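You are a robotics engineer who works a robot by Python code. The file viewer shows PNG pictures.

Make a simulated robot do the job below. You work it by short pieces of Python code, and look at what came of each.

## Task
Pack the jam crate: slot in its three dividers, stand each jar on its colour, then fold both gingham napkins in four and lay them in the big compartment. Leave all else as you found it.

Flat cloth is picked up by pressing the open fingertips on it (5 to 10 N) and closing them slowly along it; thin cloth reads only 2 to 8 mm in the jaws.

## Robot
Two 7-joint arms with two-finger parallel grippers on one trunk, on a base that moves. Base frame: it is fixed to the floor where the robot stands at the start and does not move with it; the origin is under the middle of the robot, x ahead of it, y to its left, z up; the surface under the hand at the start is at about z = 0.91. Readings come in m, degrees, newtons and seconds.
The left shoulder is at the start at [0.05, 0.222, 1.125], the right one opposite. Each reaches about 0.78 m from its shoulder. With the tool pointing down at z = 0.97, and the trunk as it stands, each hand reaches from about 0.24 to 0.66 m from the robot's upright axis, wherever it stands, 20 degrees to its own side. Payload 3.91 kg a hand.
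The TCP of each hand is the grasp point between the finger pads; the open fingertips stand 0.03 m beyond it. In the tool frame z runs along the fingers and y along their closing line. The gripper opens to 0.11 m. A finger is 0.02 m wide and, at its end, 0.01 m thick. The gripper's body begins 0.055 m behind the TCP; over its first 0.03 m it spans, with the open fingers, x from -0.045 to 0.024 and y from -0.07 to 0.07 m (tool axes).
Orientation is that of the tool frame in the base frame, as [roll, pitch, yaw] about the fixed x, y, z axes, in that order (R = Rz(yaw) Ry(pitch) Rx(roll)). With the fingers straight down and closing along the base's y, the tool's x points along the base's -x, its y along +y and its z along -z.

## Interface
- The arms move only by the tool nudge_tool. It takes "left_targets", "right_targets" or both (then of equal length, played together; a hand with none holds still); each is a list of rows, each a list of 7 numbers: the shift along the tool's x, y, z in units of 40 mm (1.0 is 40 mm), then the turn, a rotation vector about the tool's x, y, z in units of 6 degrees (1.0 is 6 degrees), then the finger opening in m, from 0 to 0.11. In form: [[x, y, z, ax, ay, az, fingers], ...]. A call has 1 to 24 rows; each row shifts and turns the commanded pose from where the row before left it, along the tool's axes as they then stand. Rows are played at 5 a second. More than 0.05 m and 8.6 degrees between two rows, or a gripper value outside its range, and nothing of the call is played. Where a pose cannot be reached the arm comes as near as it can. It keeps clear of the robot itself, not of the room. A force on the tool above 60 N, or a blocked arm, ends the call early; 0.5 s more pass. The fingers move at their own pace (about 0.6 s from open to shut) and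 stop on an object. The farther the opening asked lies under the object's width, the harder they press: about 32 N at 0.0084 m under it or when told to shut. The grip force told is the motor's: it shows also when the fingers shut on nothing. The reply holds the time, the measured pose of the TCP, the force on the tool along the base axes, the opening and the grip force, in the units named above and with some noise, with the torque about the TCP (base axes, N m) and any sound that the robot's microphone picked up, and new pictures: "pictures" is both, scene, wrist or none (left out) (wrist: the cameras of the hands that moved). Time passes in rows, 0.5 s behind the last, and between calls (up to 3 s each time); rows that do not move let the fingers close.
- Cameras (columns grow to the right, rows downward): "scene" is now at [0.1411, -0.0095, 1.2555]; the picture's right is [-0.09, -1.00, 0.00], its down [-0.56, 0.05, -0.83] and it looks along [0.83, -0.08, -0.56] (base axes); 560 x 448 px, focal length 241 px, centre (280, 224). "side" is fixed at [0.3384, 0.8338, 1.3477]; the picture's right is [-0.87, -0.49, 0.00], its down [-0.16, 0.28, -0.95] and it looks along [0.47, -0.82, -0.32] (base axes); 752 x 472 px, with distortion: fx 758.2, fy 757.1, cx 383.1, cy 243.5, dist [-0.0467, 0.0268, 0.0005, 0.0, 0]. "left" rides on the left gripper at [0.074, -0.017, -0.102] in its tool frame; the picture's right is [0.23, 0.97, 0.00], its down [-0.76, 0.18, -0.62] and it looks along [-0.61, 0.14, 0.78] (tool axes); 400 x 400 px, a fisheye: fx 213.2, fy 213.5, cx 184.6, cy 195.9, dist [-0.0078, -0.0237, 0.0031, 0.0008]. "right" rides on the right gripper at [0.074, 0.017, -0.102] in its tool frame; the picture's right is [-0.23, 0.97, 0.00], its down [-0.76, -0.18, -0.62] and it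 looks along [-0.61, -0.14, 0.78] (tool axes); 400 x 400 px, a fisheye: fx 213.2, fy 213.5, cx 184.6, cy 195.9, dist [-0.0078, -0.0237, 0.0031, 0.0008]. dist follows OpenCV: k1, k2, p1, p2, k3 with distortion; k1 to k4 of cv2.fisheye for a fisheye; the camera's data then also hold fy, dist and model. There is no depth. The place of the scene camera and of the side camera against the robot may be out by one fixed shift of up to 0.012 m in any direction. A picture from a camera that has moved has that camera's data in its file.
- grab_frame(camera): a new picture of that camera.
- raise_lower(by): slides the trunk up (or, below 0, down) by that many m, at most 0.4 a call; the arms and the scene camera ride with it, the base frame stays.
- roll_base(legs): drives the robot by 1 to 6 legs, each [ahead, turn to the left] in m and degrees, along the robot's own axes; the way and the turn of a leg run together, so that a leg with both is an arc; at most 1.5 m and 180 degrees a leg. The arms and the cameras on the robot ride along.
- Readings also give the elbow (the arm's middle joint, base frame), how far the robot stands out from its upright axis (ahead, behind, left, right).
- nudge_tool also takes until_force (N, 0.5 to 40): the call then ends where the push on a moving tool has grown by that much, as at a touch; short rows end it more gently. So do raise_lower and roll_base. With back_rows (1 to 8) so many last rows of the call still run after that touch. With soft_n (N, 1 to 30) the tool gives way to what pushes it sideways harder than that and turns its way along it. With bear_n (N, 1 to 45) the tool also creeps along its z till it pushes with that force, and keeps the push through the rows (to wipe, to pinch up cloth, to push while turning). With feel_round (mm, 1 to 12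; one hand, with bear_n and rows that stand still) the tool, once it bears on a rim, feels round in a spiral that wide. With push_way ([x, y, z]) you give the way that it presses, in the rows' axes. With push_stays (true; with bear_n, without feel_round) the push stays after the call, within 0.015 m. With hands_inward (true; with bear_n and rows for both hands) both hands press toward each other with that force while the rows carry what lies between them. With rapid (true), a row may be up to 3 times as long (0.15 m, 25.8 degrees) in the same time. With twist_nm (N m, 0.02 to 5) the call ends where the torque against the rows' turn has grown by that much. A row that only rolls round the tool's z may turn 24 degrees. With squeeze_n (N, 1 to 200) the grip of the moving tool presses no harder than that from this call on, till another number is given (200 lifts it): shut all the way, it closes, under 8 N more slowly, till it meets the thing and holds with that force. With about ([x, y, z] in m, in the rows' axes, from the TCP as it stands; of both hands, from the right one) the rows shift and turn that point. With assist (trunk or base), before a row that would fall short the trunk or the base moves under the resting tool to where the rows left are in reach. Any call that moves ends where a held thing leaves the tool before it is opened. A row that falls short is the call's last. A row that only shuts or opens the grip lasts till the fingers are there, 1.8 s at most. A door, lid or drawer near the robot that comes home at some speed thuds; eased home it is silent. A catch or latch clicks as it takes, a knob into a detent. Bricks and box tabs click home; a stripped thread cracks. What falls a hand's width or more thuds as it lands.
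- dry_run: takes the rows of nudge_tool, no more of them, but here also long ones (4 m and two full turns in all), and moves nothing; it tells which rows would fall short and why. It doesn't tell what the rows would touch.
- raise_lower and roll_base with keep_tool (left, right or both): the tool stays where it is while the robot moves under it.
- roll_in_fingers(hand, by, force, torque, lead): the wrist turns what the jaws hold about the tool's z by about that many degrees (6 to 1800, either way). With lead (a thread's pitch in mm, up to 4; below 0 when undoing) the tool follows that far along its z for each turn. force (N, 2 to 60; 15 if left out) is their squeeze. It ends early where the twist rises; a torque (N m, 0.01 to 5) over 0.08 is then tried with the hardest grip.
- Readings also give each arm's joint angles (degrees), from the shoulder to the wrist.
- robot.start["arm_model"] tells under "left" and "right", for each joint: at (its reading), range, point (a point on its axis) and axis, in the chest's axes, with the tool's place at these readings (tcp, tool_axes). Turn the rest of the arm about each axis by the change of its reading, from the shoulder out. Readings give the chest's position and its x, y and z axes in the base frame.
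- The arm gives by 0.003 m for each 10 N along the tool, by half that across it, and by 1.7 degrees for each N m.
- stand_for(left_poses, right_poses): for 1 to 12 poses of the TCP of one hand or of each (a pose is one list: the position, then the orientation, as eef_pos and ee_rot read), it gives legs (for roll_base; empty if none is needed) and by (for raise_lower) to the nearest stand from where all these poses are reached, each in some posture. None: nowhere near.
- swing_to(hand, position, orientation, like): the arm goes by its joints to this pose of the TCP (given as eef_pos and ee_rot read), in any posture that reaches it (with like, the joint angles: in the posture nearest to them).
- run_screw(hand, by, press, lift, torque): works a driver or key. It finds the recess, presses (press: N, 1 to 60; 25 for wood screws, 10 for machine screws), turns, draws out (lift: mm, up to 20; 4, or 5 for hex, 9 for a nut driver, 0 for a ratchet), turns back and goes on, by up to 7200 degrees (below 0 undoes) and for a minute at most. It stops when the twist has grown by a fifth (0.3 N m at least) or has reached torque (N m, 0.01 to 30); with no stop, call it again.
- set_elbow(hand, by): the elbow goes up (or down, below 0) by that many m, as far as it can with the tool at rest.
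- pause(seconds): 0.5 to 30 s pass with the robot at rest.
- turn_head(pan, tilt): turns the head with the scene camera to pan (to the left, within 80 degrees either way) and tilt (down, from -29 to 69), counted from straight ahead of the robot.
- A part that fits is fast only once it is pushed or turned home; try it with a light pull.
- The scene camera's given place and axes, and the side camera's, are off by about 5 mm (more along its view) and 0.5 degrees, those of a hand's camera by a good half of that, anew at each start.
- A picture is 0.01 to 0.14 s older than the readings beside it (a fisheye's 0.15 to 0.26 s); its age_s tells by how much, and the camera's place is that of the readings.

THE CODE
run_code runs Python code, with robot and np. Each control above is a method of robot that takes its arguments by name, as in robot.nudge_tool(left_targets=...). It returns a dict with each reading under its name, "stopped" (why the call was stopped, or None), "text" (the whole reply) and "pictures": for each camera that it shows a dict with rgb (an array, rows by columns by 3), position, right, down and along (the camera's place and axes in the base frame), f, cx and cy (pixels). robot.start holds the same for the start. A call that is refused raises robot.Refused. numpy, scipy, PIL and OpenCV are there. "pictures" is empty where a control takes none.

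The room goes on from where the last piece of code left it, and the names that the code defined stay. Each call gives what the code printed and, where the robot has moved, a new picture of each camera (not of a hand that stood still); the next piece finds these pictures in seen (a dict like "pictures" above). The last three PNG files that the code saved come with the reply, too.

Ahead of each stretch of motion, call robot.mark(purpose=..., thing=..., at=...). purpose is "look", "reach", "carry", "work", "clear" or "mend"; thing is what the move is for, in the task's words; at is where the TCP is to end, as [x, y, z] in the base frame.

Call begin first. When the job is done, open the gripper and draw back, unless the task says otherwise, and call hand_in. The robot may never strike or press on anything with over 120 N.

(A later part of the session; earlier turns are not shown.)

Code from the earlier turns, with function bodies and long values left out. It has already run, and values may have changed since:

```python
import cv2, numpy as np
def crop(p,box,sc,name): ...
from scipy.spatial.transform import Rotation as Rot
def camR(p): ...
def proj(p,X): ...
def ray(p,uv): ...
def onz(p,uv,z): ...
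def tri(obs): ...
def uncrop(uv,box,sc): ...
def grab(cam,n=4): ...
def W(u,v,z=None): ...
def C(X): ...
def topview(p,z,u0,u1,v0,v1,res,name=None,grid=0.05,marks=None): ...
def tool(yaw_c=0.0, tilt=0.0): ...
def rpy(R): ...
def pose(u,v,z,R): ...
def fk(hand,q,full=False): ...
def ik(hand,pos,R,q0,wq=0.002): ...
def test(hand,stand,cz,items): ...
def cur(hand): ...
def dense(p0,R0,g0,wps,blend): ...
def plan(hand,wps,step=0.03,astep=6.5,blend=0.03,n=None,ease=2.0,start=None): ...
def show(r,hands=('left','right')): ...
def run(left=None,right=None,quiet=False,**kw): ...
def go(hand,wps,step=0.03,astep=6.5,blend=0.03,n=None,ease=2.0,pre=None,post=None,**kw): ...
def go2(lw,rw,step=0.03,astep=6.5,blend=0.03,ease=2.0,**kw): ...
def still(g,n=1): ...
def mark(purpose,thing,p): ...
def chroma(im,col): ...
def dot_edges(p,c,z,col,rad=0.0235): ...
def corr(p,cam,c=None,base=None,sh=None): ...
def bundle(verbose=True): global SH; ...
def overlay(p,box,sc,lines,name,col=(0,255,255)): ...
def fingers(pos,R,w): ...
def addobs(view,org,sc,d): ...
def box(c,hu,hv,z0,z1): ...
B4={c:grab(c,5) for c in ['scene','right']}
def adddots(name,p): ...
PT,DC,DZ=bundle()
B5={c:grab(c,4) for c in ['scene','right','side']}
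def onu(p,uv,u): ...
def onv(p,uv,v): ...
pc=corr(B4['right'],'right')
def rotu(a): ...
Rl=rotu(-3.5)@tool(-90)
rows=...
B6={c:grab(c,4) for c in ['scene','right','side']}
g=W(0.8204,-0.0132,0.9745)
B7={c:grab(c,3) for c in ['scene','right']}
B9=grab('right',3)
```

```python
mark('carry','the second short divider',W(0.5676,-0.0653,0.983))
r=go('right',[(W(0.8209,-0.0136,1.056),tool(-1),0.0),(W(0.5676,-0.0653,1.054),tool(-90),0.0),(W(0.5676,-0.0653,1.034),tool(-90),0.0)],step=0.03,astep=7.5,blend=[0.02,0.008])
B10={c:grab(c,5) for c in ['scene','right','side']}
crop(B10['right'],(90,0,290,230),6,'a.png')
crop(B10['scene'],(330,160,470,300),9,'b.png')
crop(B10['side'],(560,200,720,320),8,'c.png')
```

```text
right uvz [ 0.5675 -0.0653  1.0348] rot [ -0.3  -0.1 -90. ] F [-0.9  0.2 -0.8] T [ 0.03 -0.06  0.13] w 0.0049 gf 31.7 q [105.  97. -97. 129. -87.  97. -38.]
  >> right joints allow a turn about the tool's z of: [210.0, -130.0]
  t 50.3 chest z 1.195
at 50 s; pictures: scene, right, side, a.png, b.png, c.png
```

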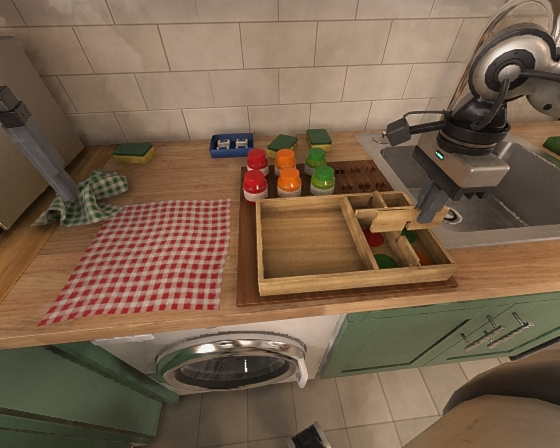

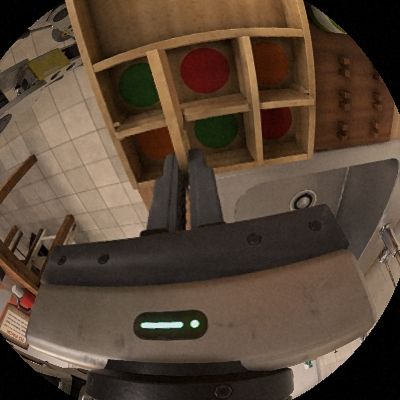

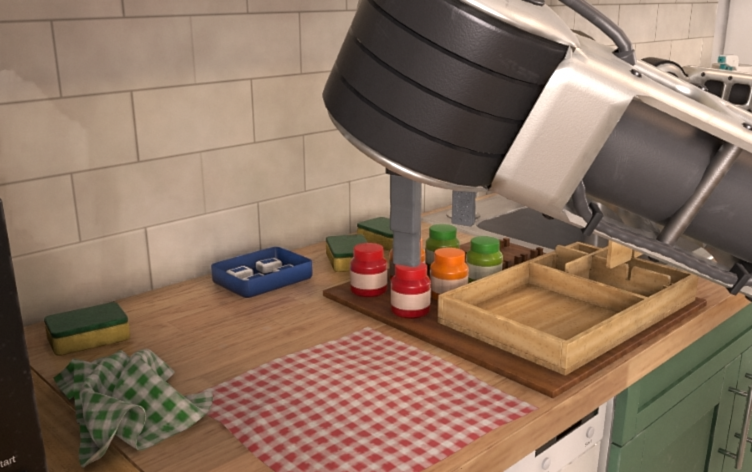

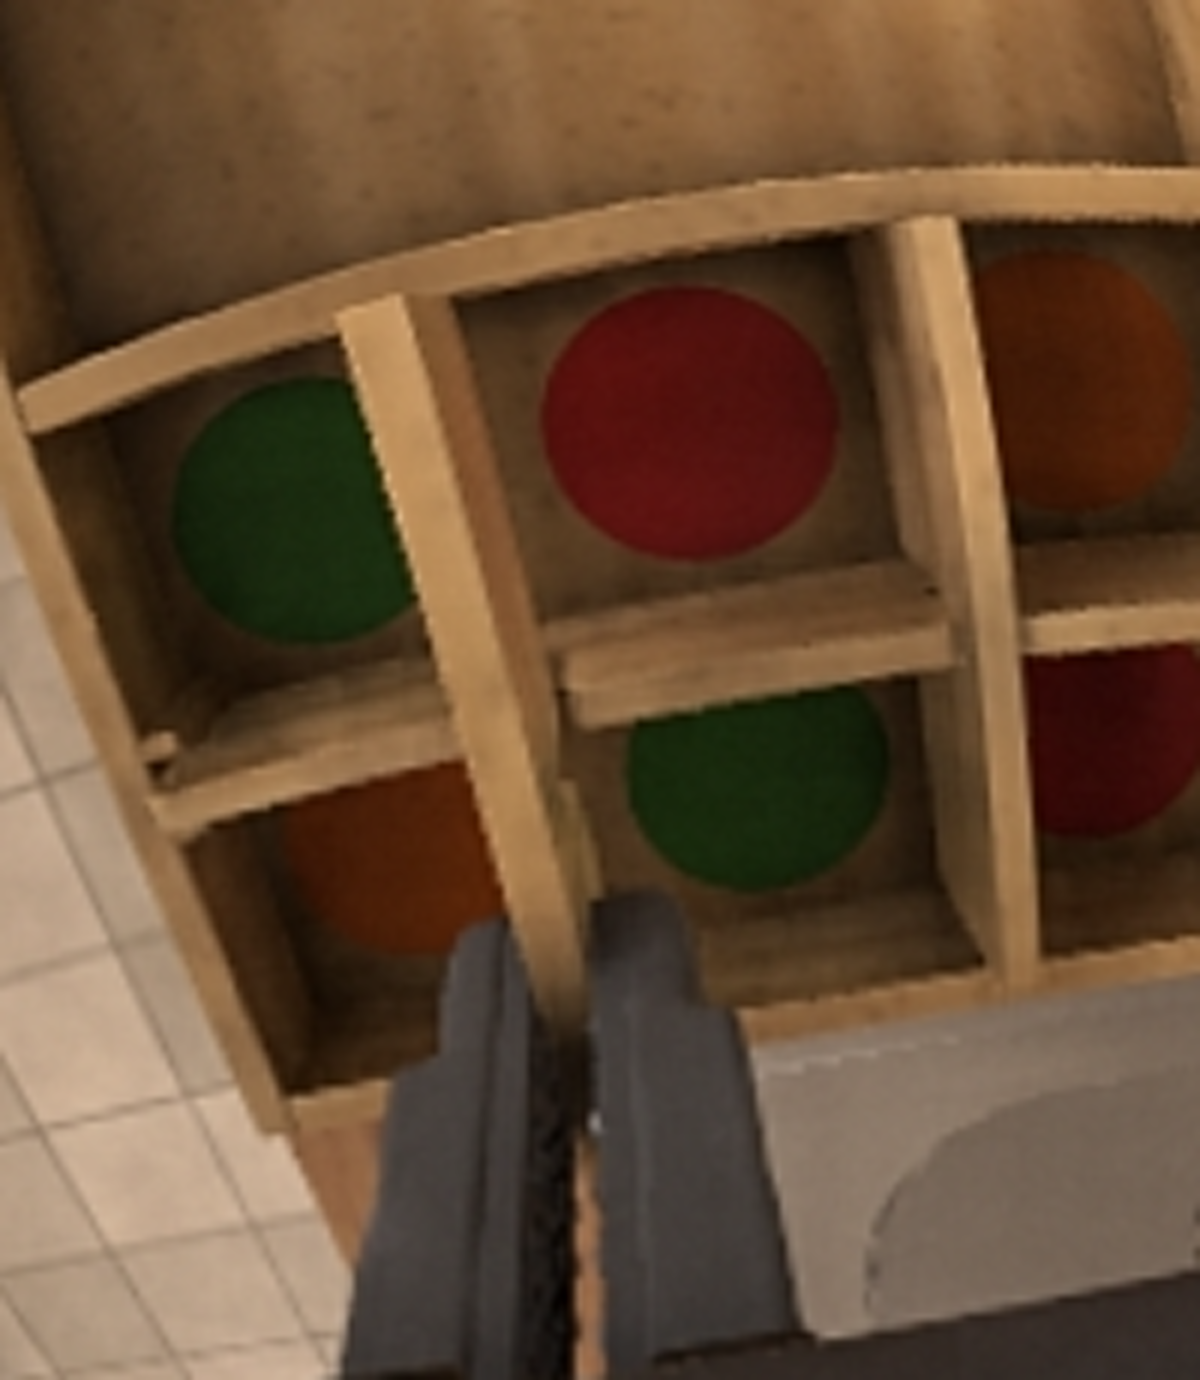

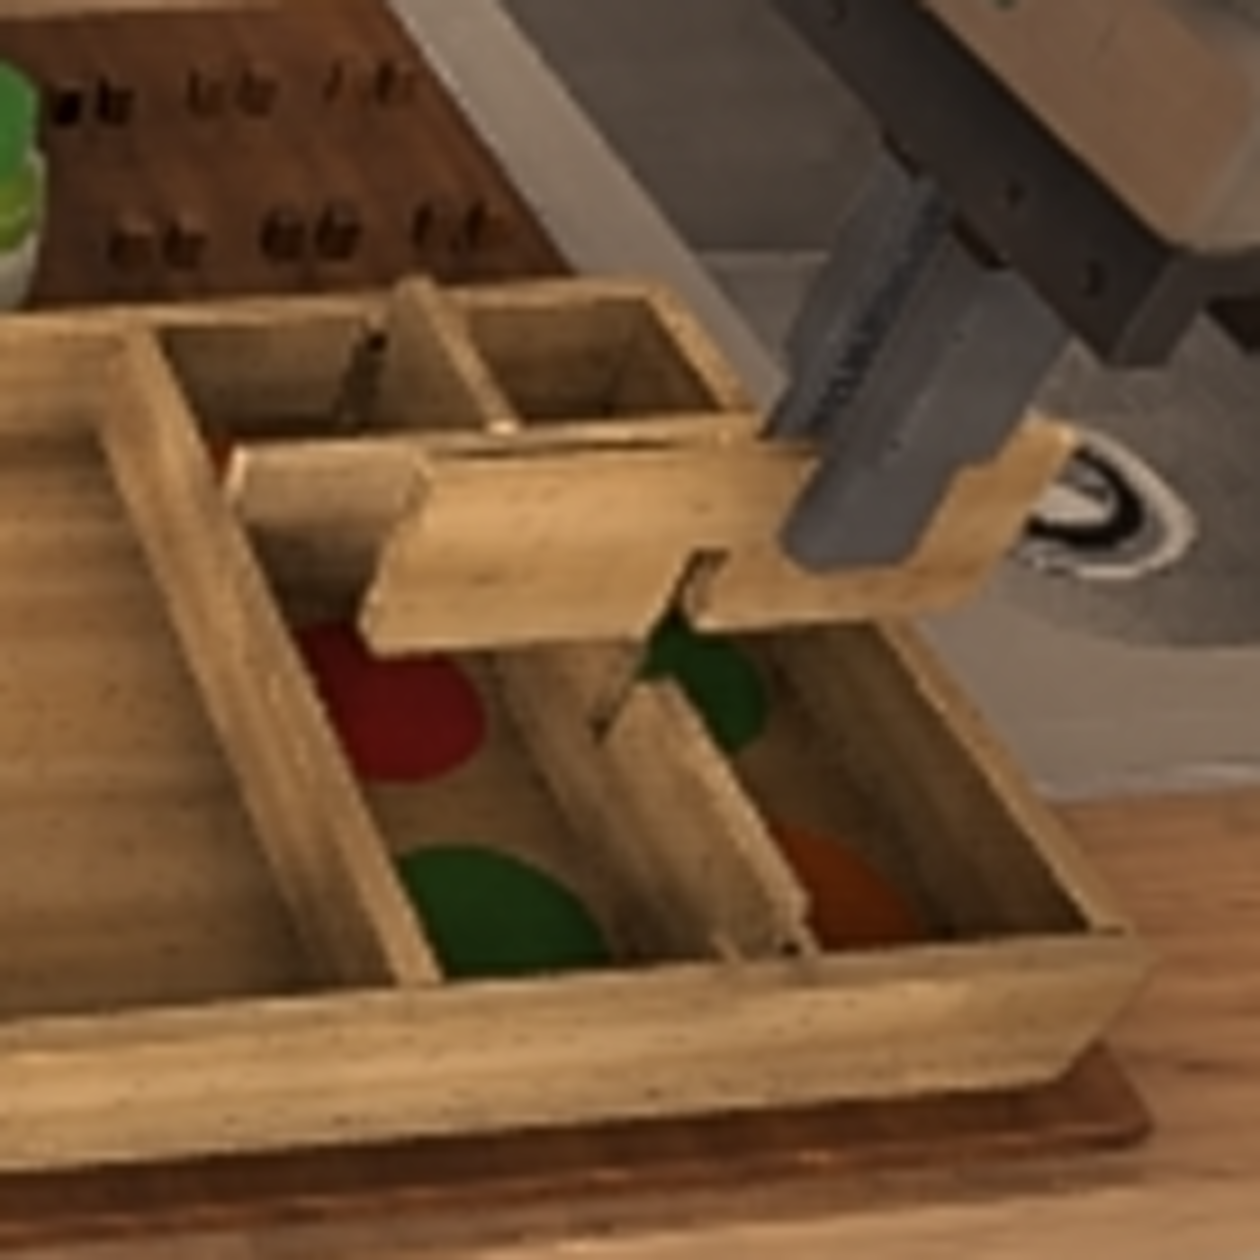

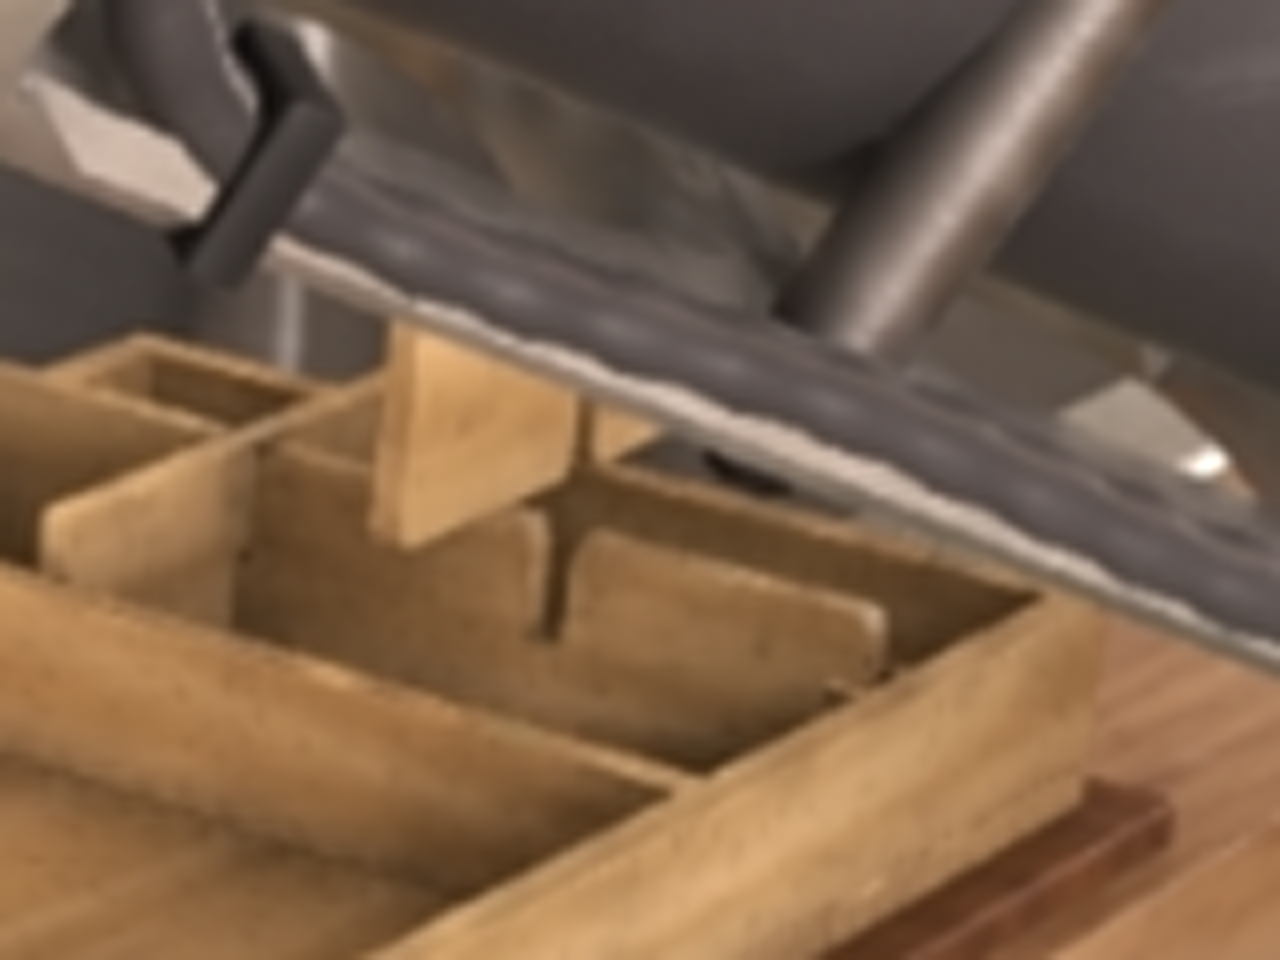

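```python
mark('work','the second short divider',W(0.5673,-0.0653,0.983))
r=go('right',[(W(0.5673,-0.0653,0.978),tool(-90),0.0)],step=0.005,ease=0.5,until_force=7)
B11={c:grab(c,4) for c in ['scene','right','side']}
crop(B11['right'],(90,0,290,230),5,'a.png')
crop(B11['scene'],(330,160,470,300),7,'b.png')
crop(B11['side'],(530,200,720,320),6,'c.png')
```

```text
right uvz [ 0.5674 -0.0659  0.9825] rot [  0.1   0.3 -89.9] F [-1.1 -0.8  1.1] T [ 0.03 -0.12  0.04] w 0.0049 gf 31.9 q [ 103.   98. -107.  129.  -94.   88.  -39.]
  >> right joints allow a turn about the tool's z of: [210.0, -130.0]
  >> stopped in row 12 (right hand): the force on the tool changed by as much as was asked; the commanded pose now lies on the row's line, as far along as the tool got
  t 53.5 chest z 1.1943
at 53 s; pictures: scene, right, side, a.png, b.png, c.png
```

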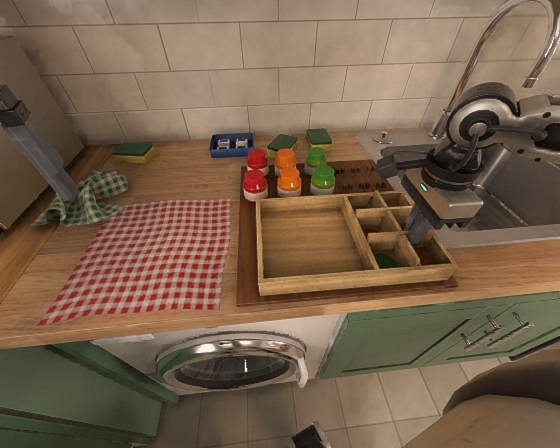

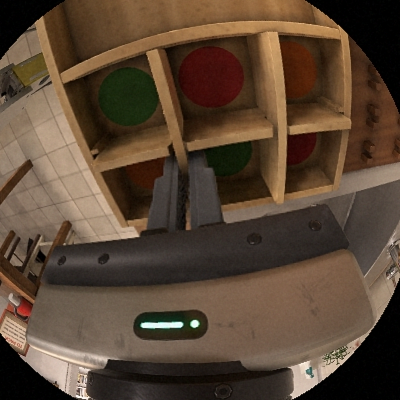

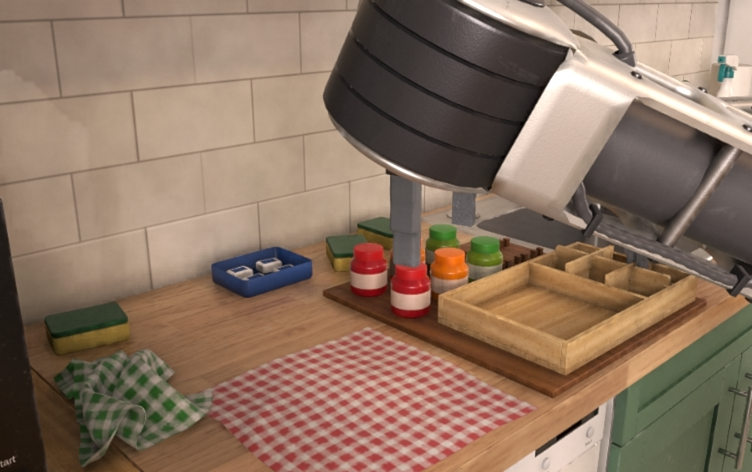

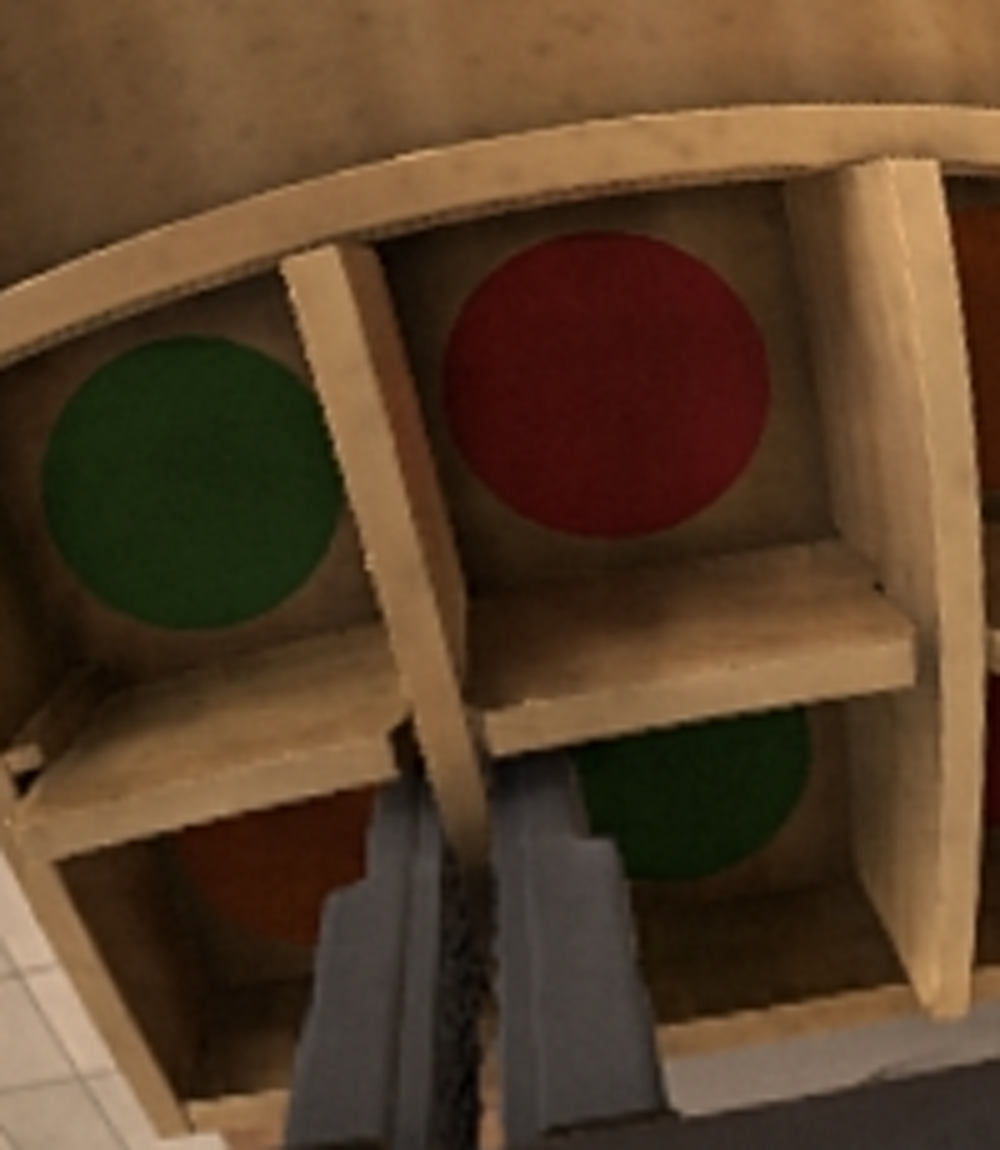

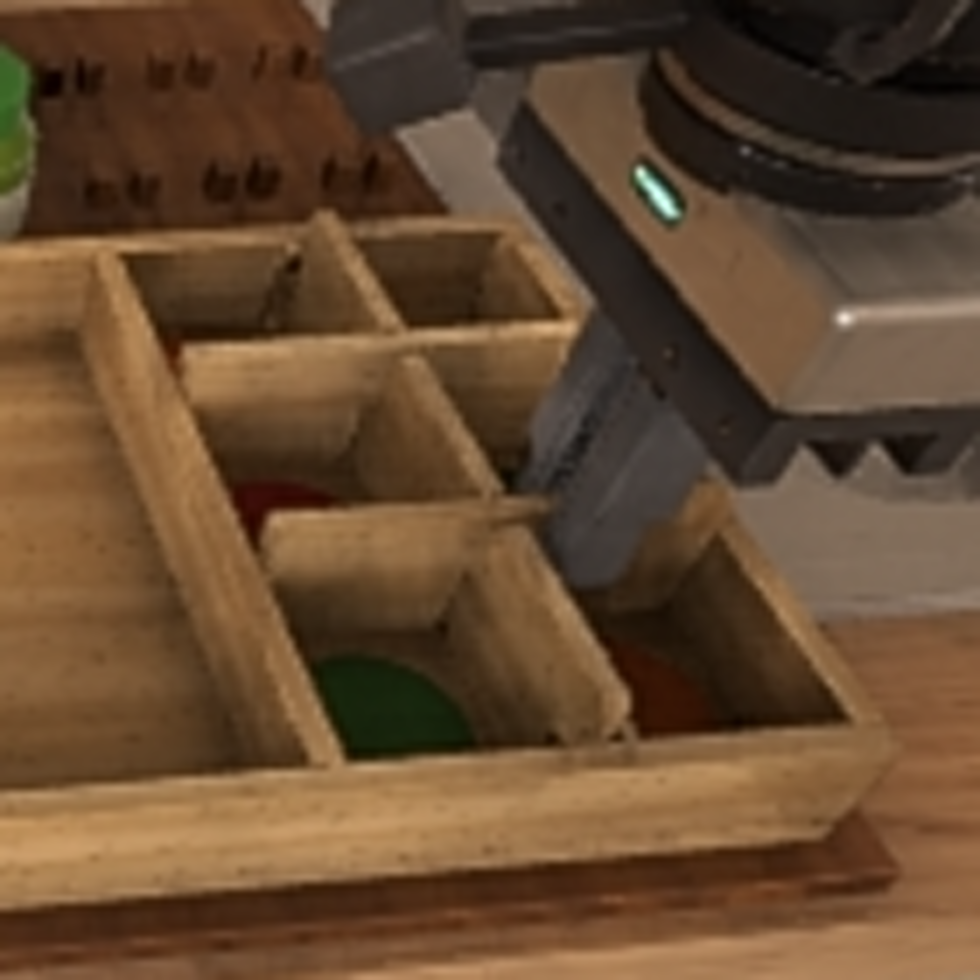

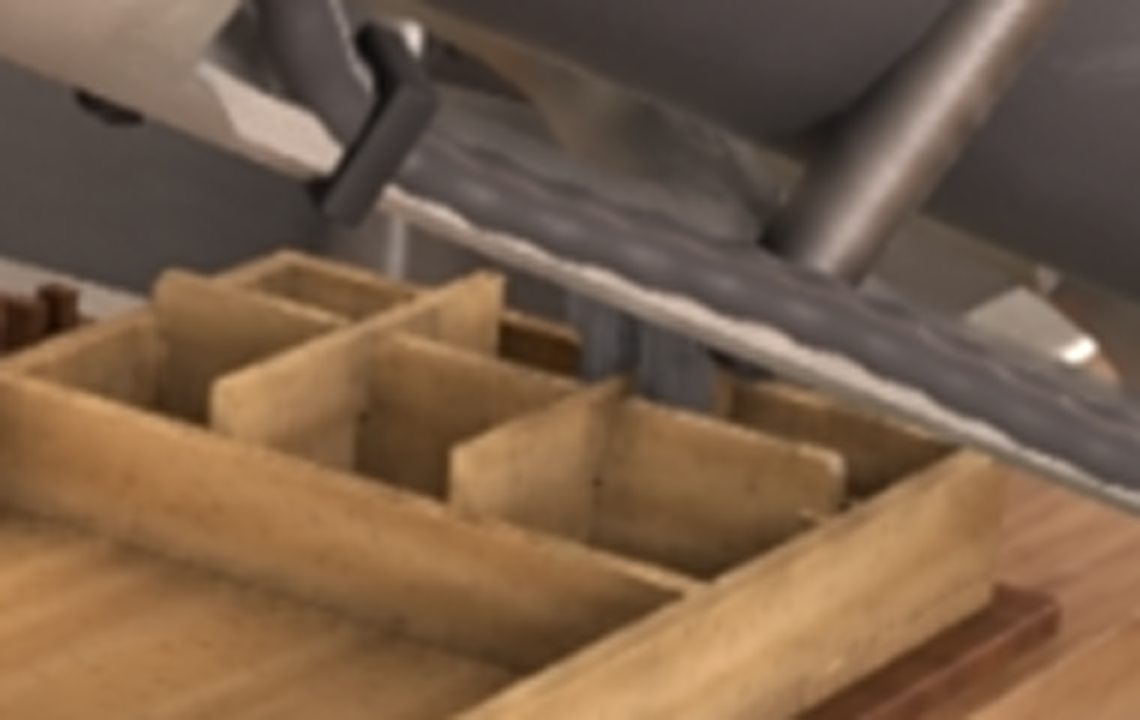

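```python
JAR={k:PT[k][:2].copy() for k in ['G1','O1','R1','G2','O2','R2']}
mark('clear','the second short divider',W(0.5674,-0.0655,1.03))
r=run(right=still(0.024,1),quiet=True)
r=go('right',[(W(0.5674,-0.0655,1.03),None,0.024)],step=0.028,ease=1.0,quiet=True)
j=JAR['G1']
mark('reach','the first green jar',W(*j,1.0))
r=go('right',[(W(0.65,-0.01,1.058),tool(-48),0.05),(W(*j,1.05),tool(0),0.06),(W(*j,1.03),tool(0),0.06)],step=0.03,astep=7.5,blend=[0.05,0.01],ease=1.5)
J1=grab('right',4)
def circ(c,rad,z,n=24): return [W(c[0]+rad*np.cos(a),c[1]+rad*np.sin(a),z) for a in np.linspace(0,2*np.pi,n+1)]
L=[]
for k,c in JAR.items(): L+=[circ(c,0.0205,0.9835)]
overlay(corr(J1,'right'),(100,30,400,260),4.5,L,'a.png')
```

```text
right uvz [0.7499 0.0568 1.0296] rot [-0.2  0.2  0.1] F [ 0.2 -0.9 -0.8] T [ 0.07 -0.16  0.05] w 0.0589 gf 0.1 q [ 100.   54. -101.   83.  -84.   89. -132.]
  >> right joints allow a turn about the tool's z of: [300.0, -40.0]
  t 58.5 chest z 1.194
at 58 s; pictures: scene, right, side, a.png
```

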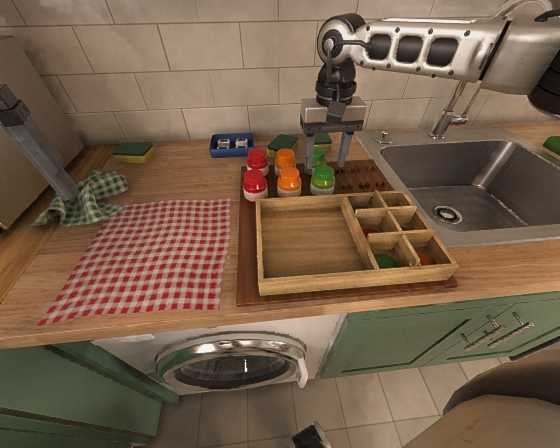

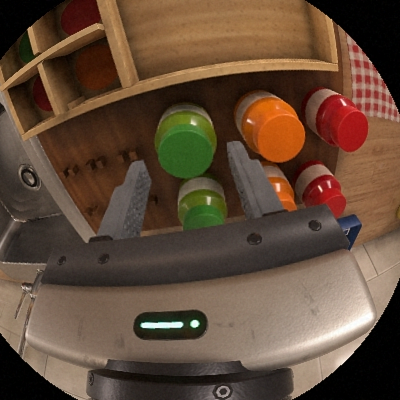

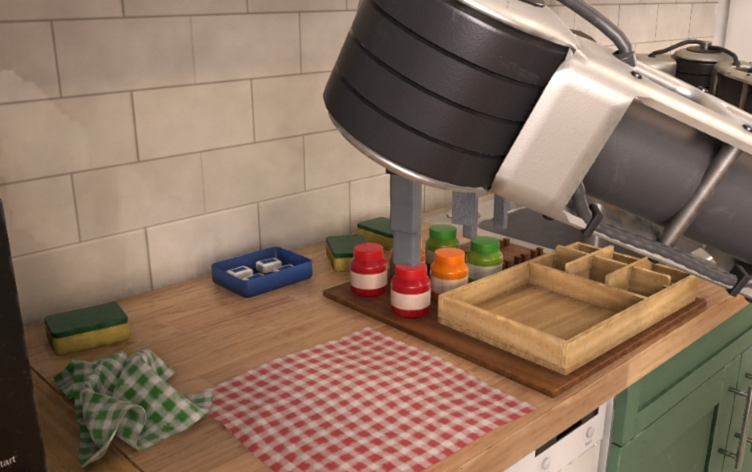

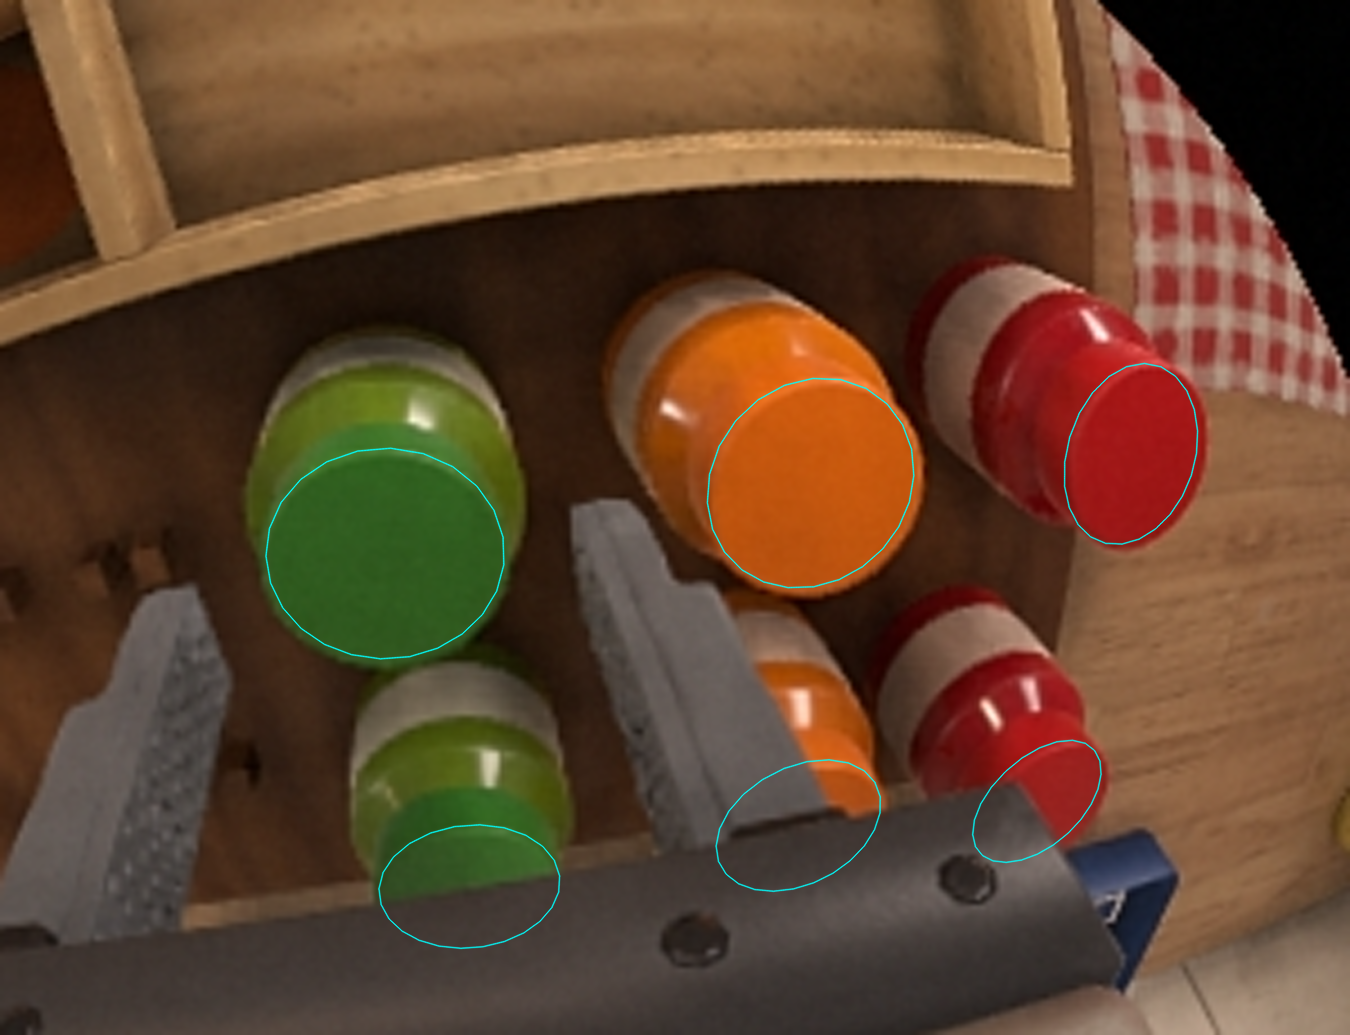

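```python
CELL={k:np.array(v) for k,v in DC.items()}
r=go('right',[(W(j[0]+0.0005,j[1],0.999),tool(0),0.06)],step=0.02,ease=1.0,quiet=True)
r=run(right=still(0.03,1))
J2=grab('right',3); pg,Rg=cur('right')
c=CELL['mR']
mark('carry','the first green jar',W(*c,1.007))
r=go('right',[(W(j[0],j[1],1.08),None,0.03),(W(c[0]+0.0005,c[1],1.08),tool(0),0.03),(W(c[0]+0.0005,c[1],1.058),None,0.03)],step=0.028,blend=[0.02,0.012])
J3={c_:grab(c_,4) for c_ in ['scene','right']}
p,R=cur('right'); cc=C(p)
L=[circ(cc,0.0215,cc[2]-0.0155),circ(cc,0.027,cc[2]-0.082),circ(cc,0.027,cc[2]-0.045)]
overlay(corr(J3['right'],'right'),(100,30,300,230),6,L,'a.png')
overlay(corr(J3['scene'],'scene'),(330,140,480,300),7,L,'b.png')
```

```text
right uvz [0.7499 0.0569 1.003 ] rot [-0.4 -0.1 -0. ] F [ 0.1 -1.2  6.4] T [-0.14  0.18 -0.1 ] w 0.0418 gf 32.1 q [  98.   54. -102.   84.  -85.   85. -131.]
  >> right joints allow a turn about the tool's z of: [300.0, -40.0]
  t 60.2 chest z 1.1941
right uvz [ 0.599 -0.077  1.053] rot [ 0.2  0.  -0. ] F [-0.6 -0.6 -1.8] T [ 0.01 -0.14  0.12] w 0.0418 gf 32.1 q [ 105.   93.  -94.  121.  -85.  100. -132.]
  >> right joints allow a turn about the tool's z of: [300.0, -40.0]
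  t 63.2 chest z 1.194
at 63 s; pictures: scene, right, side, a.png, b.png
```

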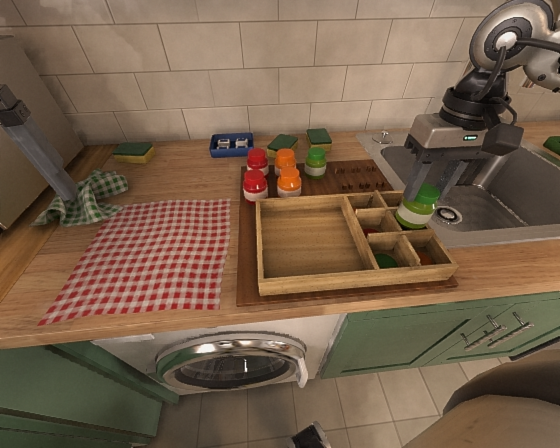

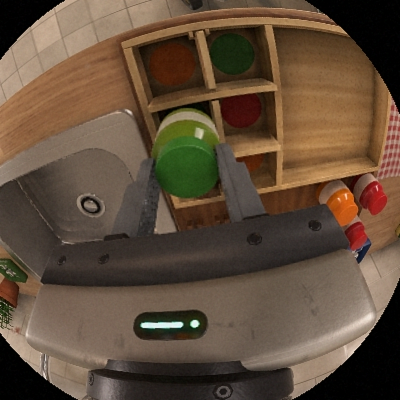

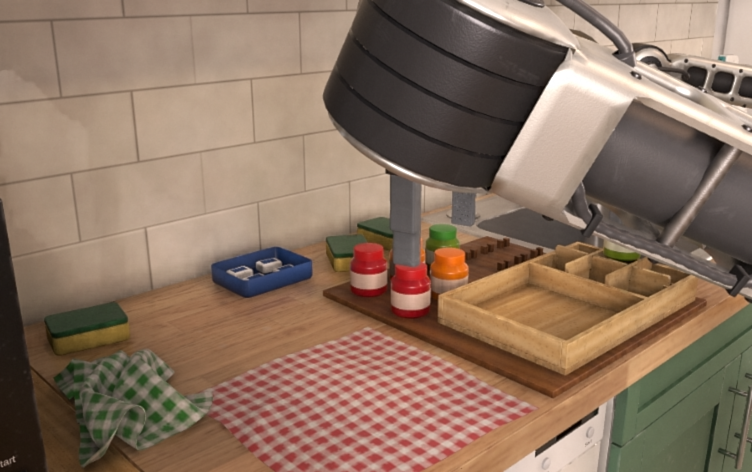

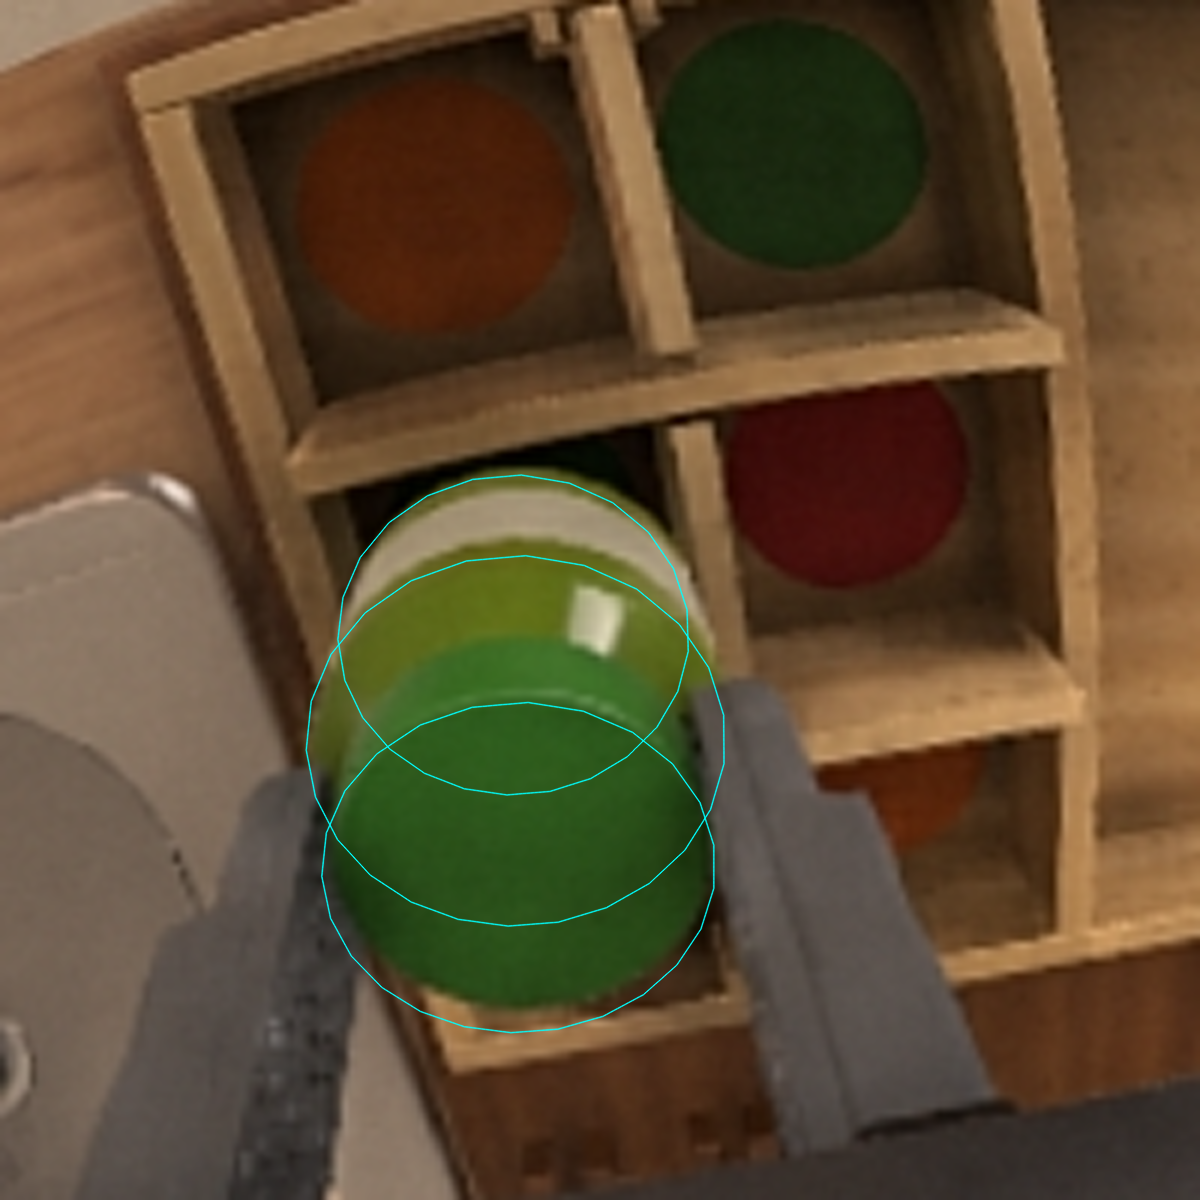

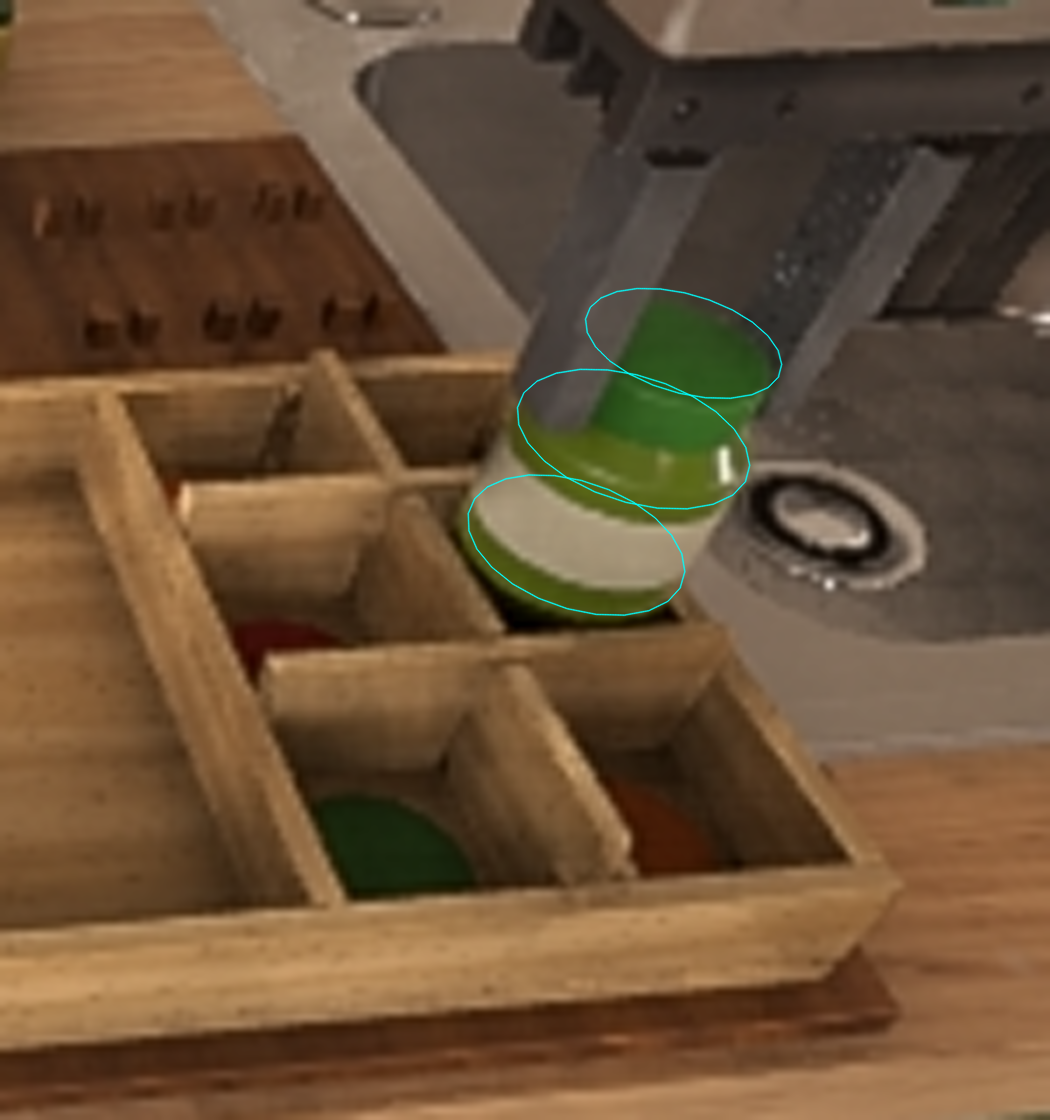

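```python
r=go('right',[(W(c[0]+0.0005,c[1],1.02),tool(0),0.03)],step=0.012,ease=0.7,quiet=False)
if abs(r['right_force'][2])<4:
    r=go('right',[(W(c[0]+0.0005,c[1],1.006),tool(0),0.03)],step=0.004,ease=0.5,until_force=5)
```

```text
right uvz [ 0.5991 -0.0769  1.0195] rot [ 0.2  0.  -0. ] F [ 0.3 -0.2 -0.8] T [ 0.07 -0.13  0.16] w 0.0418 gf 31.9 q [ 101.   94.  -97.  121.  -88.   94. -133.]
  >> right joints allow a turn about the tool's z of: [300.0, -40.0]
  t 64.3 chest z 1.194
right uvz [ 0.5992 -0.0769  1.0111] rot [ 0.1  0.1 -0. ] F [ 0.9 -0.6 -0.8] T [0.11 0.05 0.18] w 0.0418 gf 31.7 q [  99.   94.  -98.  121.  -90.   92. -133.]
  >> right joints allow a turn about the tool's z of: [300.0, -40.0]
  >> stopped in row 4 (right hand): the force on the tool changed by as much as was asked; the commanded pose now lies on the row's line, as far along as the tool got
  t 65.8 chest z 1.194
at 66 s; pictures: scene, right, side
```

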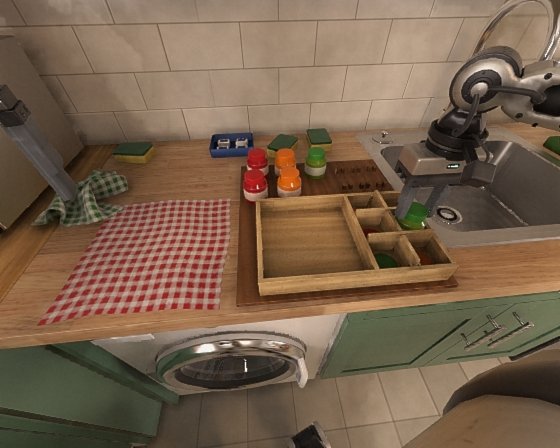

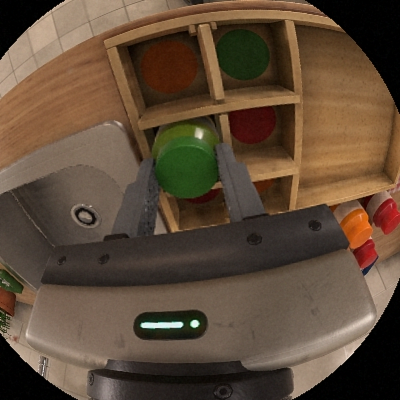

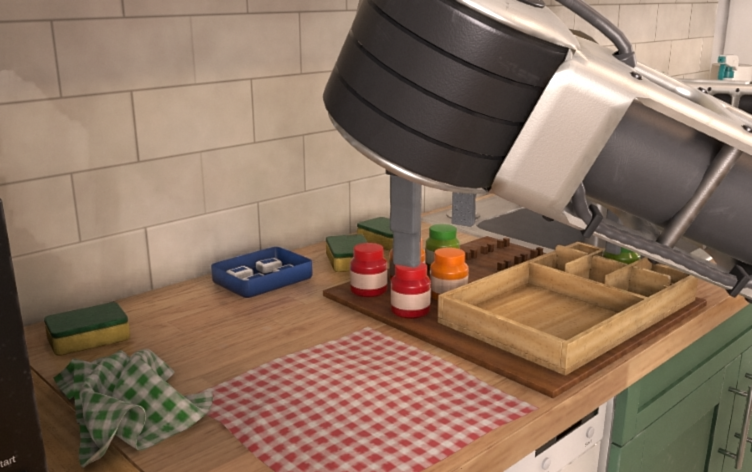

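```python
CELL={'nR':(0.535,-0.0767),'mR':(0.5992,-0.0768),'fR':(0.6635,-0.0766),'nL':(0.535,-0.0123),'mL':(0.5992,-0.0122),'fL':(0.6635,-0.012)}
def release_and_reach(prev,key,name,tilt=0):
    p,R=cur('right'); c0=C(p); j=JAR[key]
    mark('clear',prev,W(c0[0],c0[1],1.045))
    run(right=still(0.055,1),quiet=True)
    # TCP so that the pads' grip point (25 mm beyond the TCP) lies on the lid
    Rt=tool(0,tilt); g=W(j[0]+0.0005,j[1],0.979+0.002*(tilt>0))-Rt[:,2]*0.025
    mark('reach',name,g)
    r=go('right',[(W(c0[0],c0[1],1.052),None,0.056),(g+np.array([0,0,0.048]),Rt,0.06),(g,Rt,0.06)],step=0.03,blend=[0.018,0.02],ease=1.5,quiet=True)
    r=run(right=still(0.03,1))
    return r
def carry(key,cell,name,tilt=0):
    p,R=cur('right'); j=JAR[key]; c=CELL[cell]
    d=W(c[0]-(j[0]+0.0005),c[1]-j[1],0.008); Rt=tool(0,tilt)
    g=W(j[0]+0.0005,j[1],0.979+0.002*(tilt>0))-Rt[:,2]*0.025; seat=g+d; up=np.array([0,0,1.])
    mark('carry',name,seat)
    r=go('right',[(p+up*0.092,None,0.03),(seat+up*0.084,Rt,0.03),(seat+up*0.052,Rt,0.03)],step=0.03,blend=[0.015,0.012],ease=1.5)
    return seat
def lower(seat,tilt=0):
    r=go('right',[(seat-np.array([0,0,0.004]),tool(0,tilt),0.03)],step=0.005,ease=0.5,until_force=5)
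    print('left to seat mm',round((r['right_eef_pos'][2]-seat[2])*1000,1)); return r
r=release_and_reach('the first green jar','O1','the first orange jar')
if 0.038<r['right_grip_width']<0.045:
    seat=carry('O1','nR','the first orange jar')
    J3={c_:grab(c_,2) for c_ in ['scene','right']}
    crop(J3['right'],(100,30,300,230),4,'a.png')
    r=lower(seat)
```

```text
right uvz [0.749  0.1337 1.0041] rot [-0.3 -0.3 -0.1] F [ 0.1 -2.2  0.9] T [ 0.12 -0.18  0.1 ] w 0.0418 gf 32.4 q [  94.   43.  -97.   79.  -87.   87. -124.]
  >> right joints allow a turn about the tool's z of: [290.0, -40.0]
  t 70.0 chest z 1.1942
right uvz [ 0.5356 -0.0769  1.0636] rot [0.1 0.3 0. ] F [ 0.4 -0.5 -2.3] T [-0.   -0.02 -0.07] w 0.0418 gf 31.9 q [ 109.  102.  -93.  134.  -82.  104. -128.]
  >> right joints allow a turn about the tool's z of: [300.0, -40.0]
  t 73.6 chest z 1.1953
right uvz [ 0.5355 -0.0763  1.0124] rot [0.1 0.3 0. ] F [ 0.2  0.2 -2. ] T [-0.1  -0.02  0.02] w 0.0418 gf 32.6 q [ 103.  104.  -99.  135.  -90.   94. -129.]
  >> right joints allow a turn about the tool's z of: [300.0, -40.0]
  >> stopped in row 12 (right hand): the force on the tool changed by as much as was asked; the commanded pose now lies on the row's line, as far along as the tool got
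  t 76.8 chest z 1.1953
left to seat mm 0.4
at 77 s; pictures: scene, right, side, a.png
```

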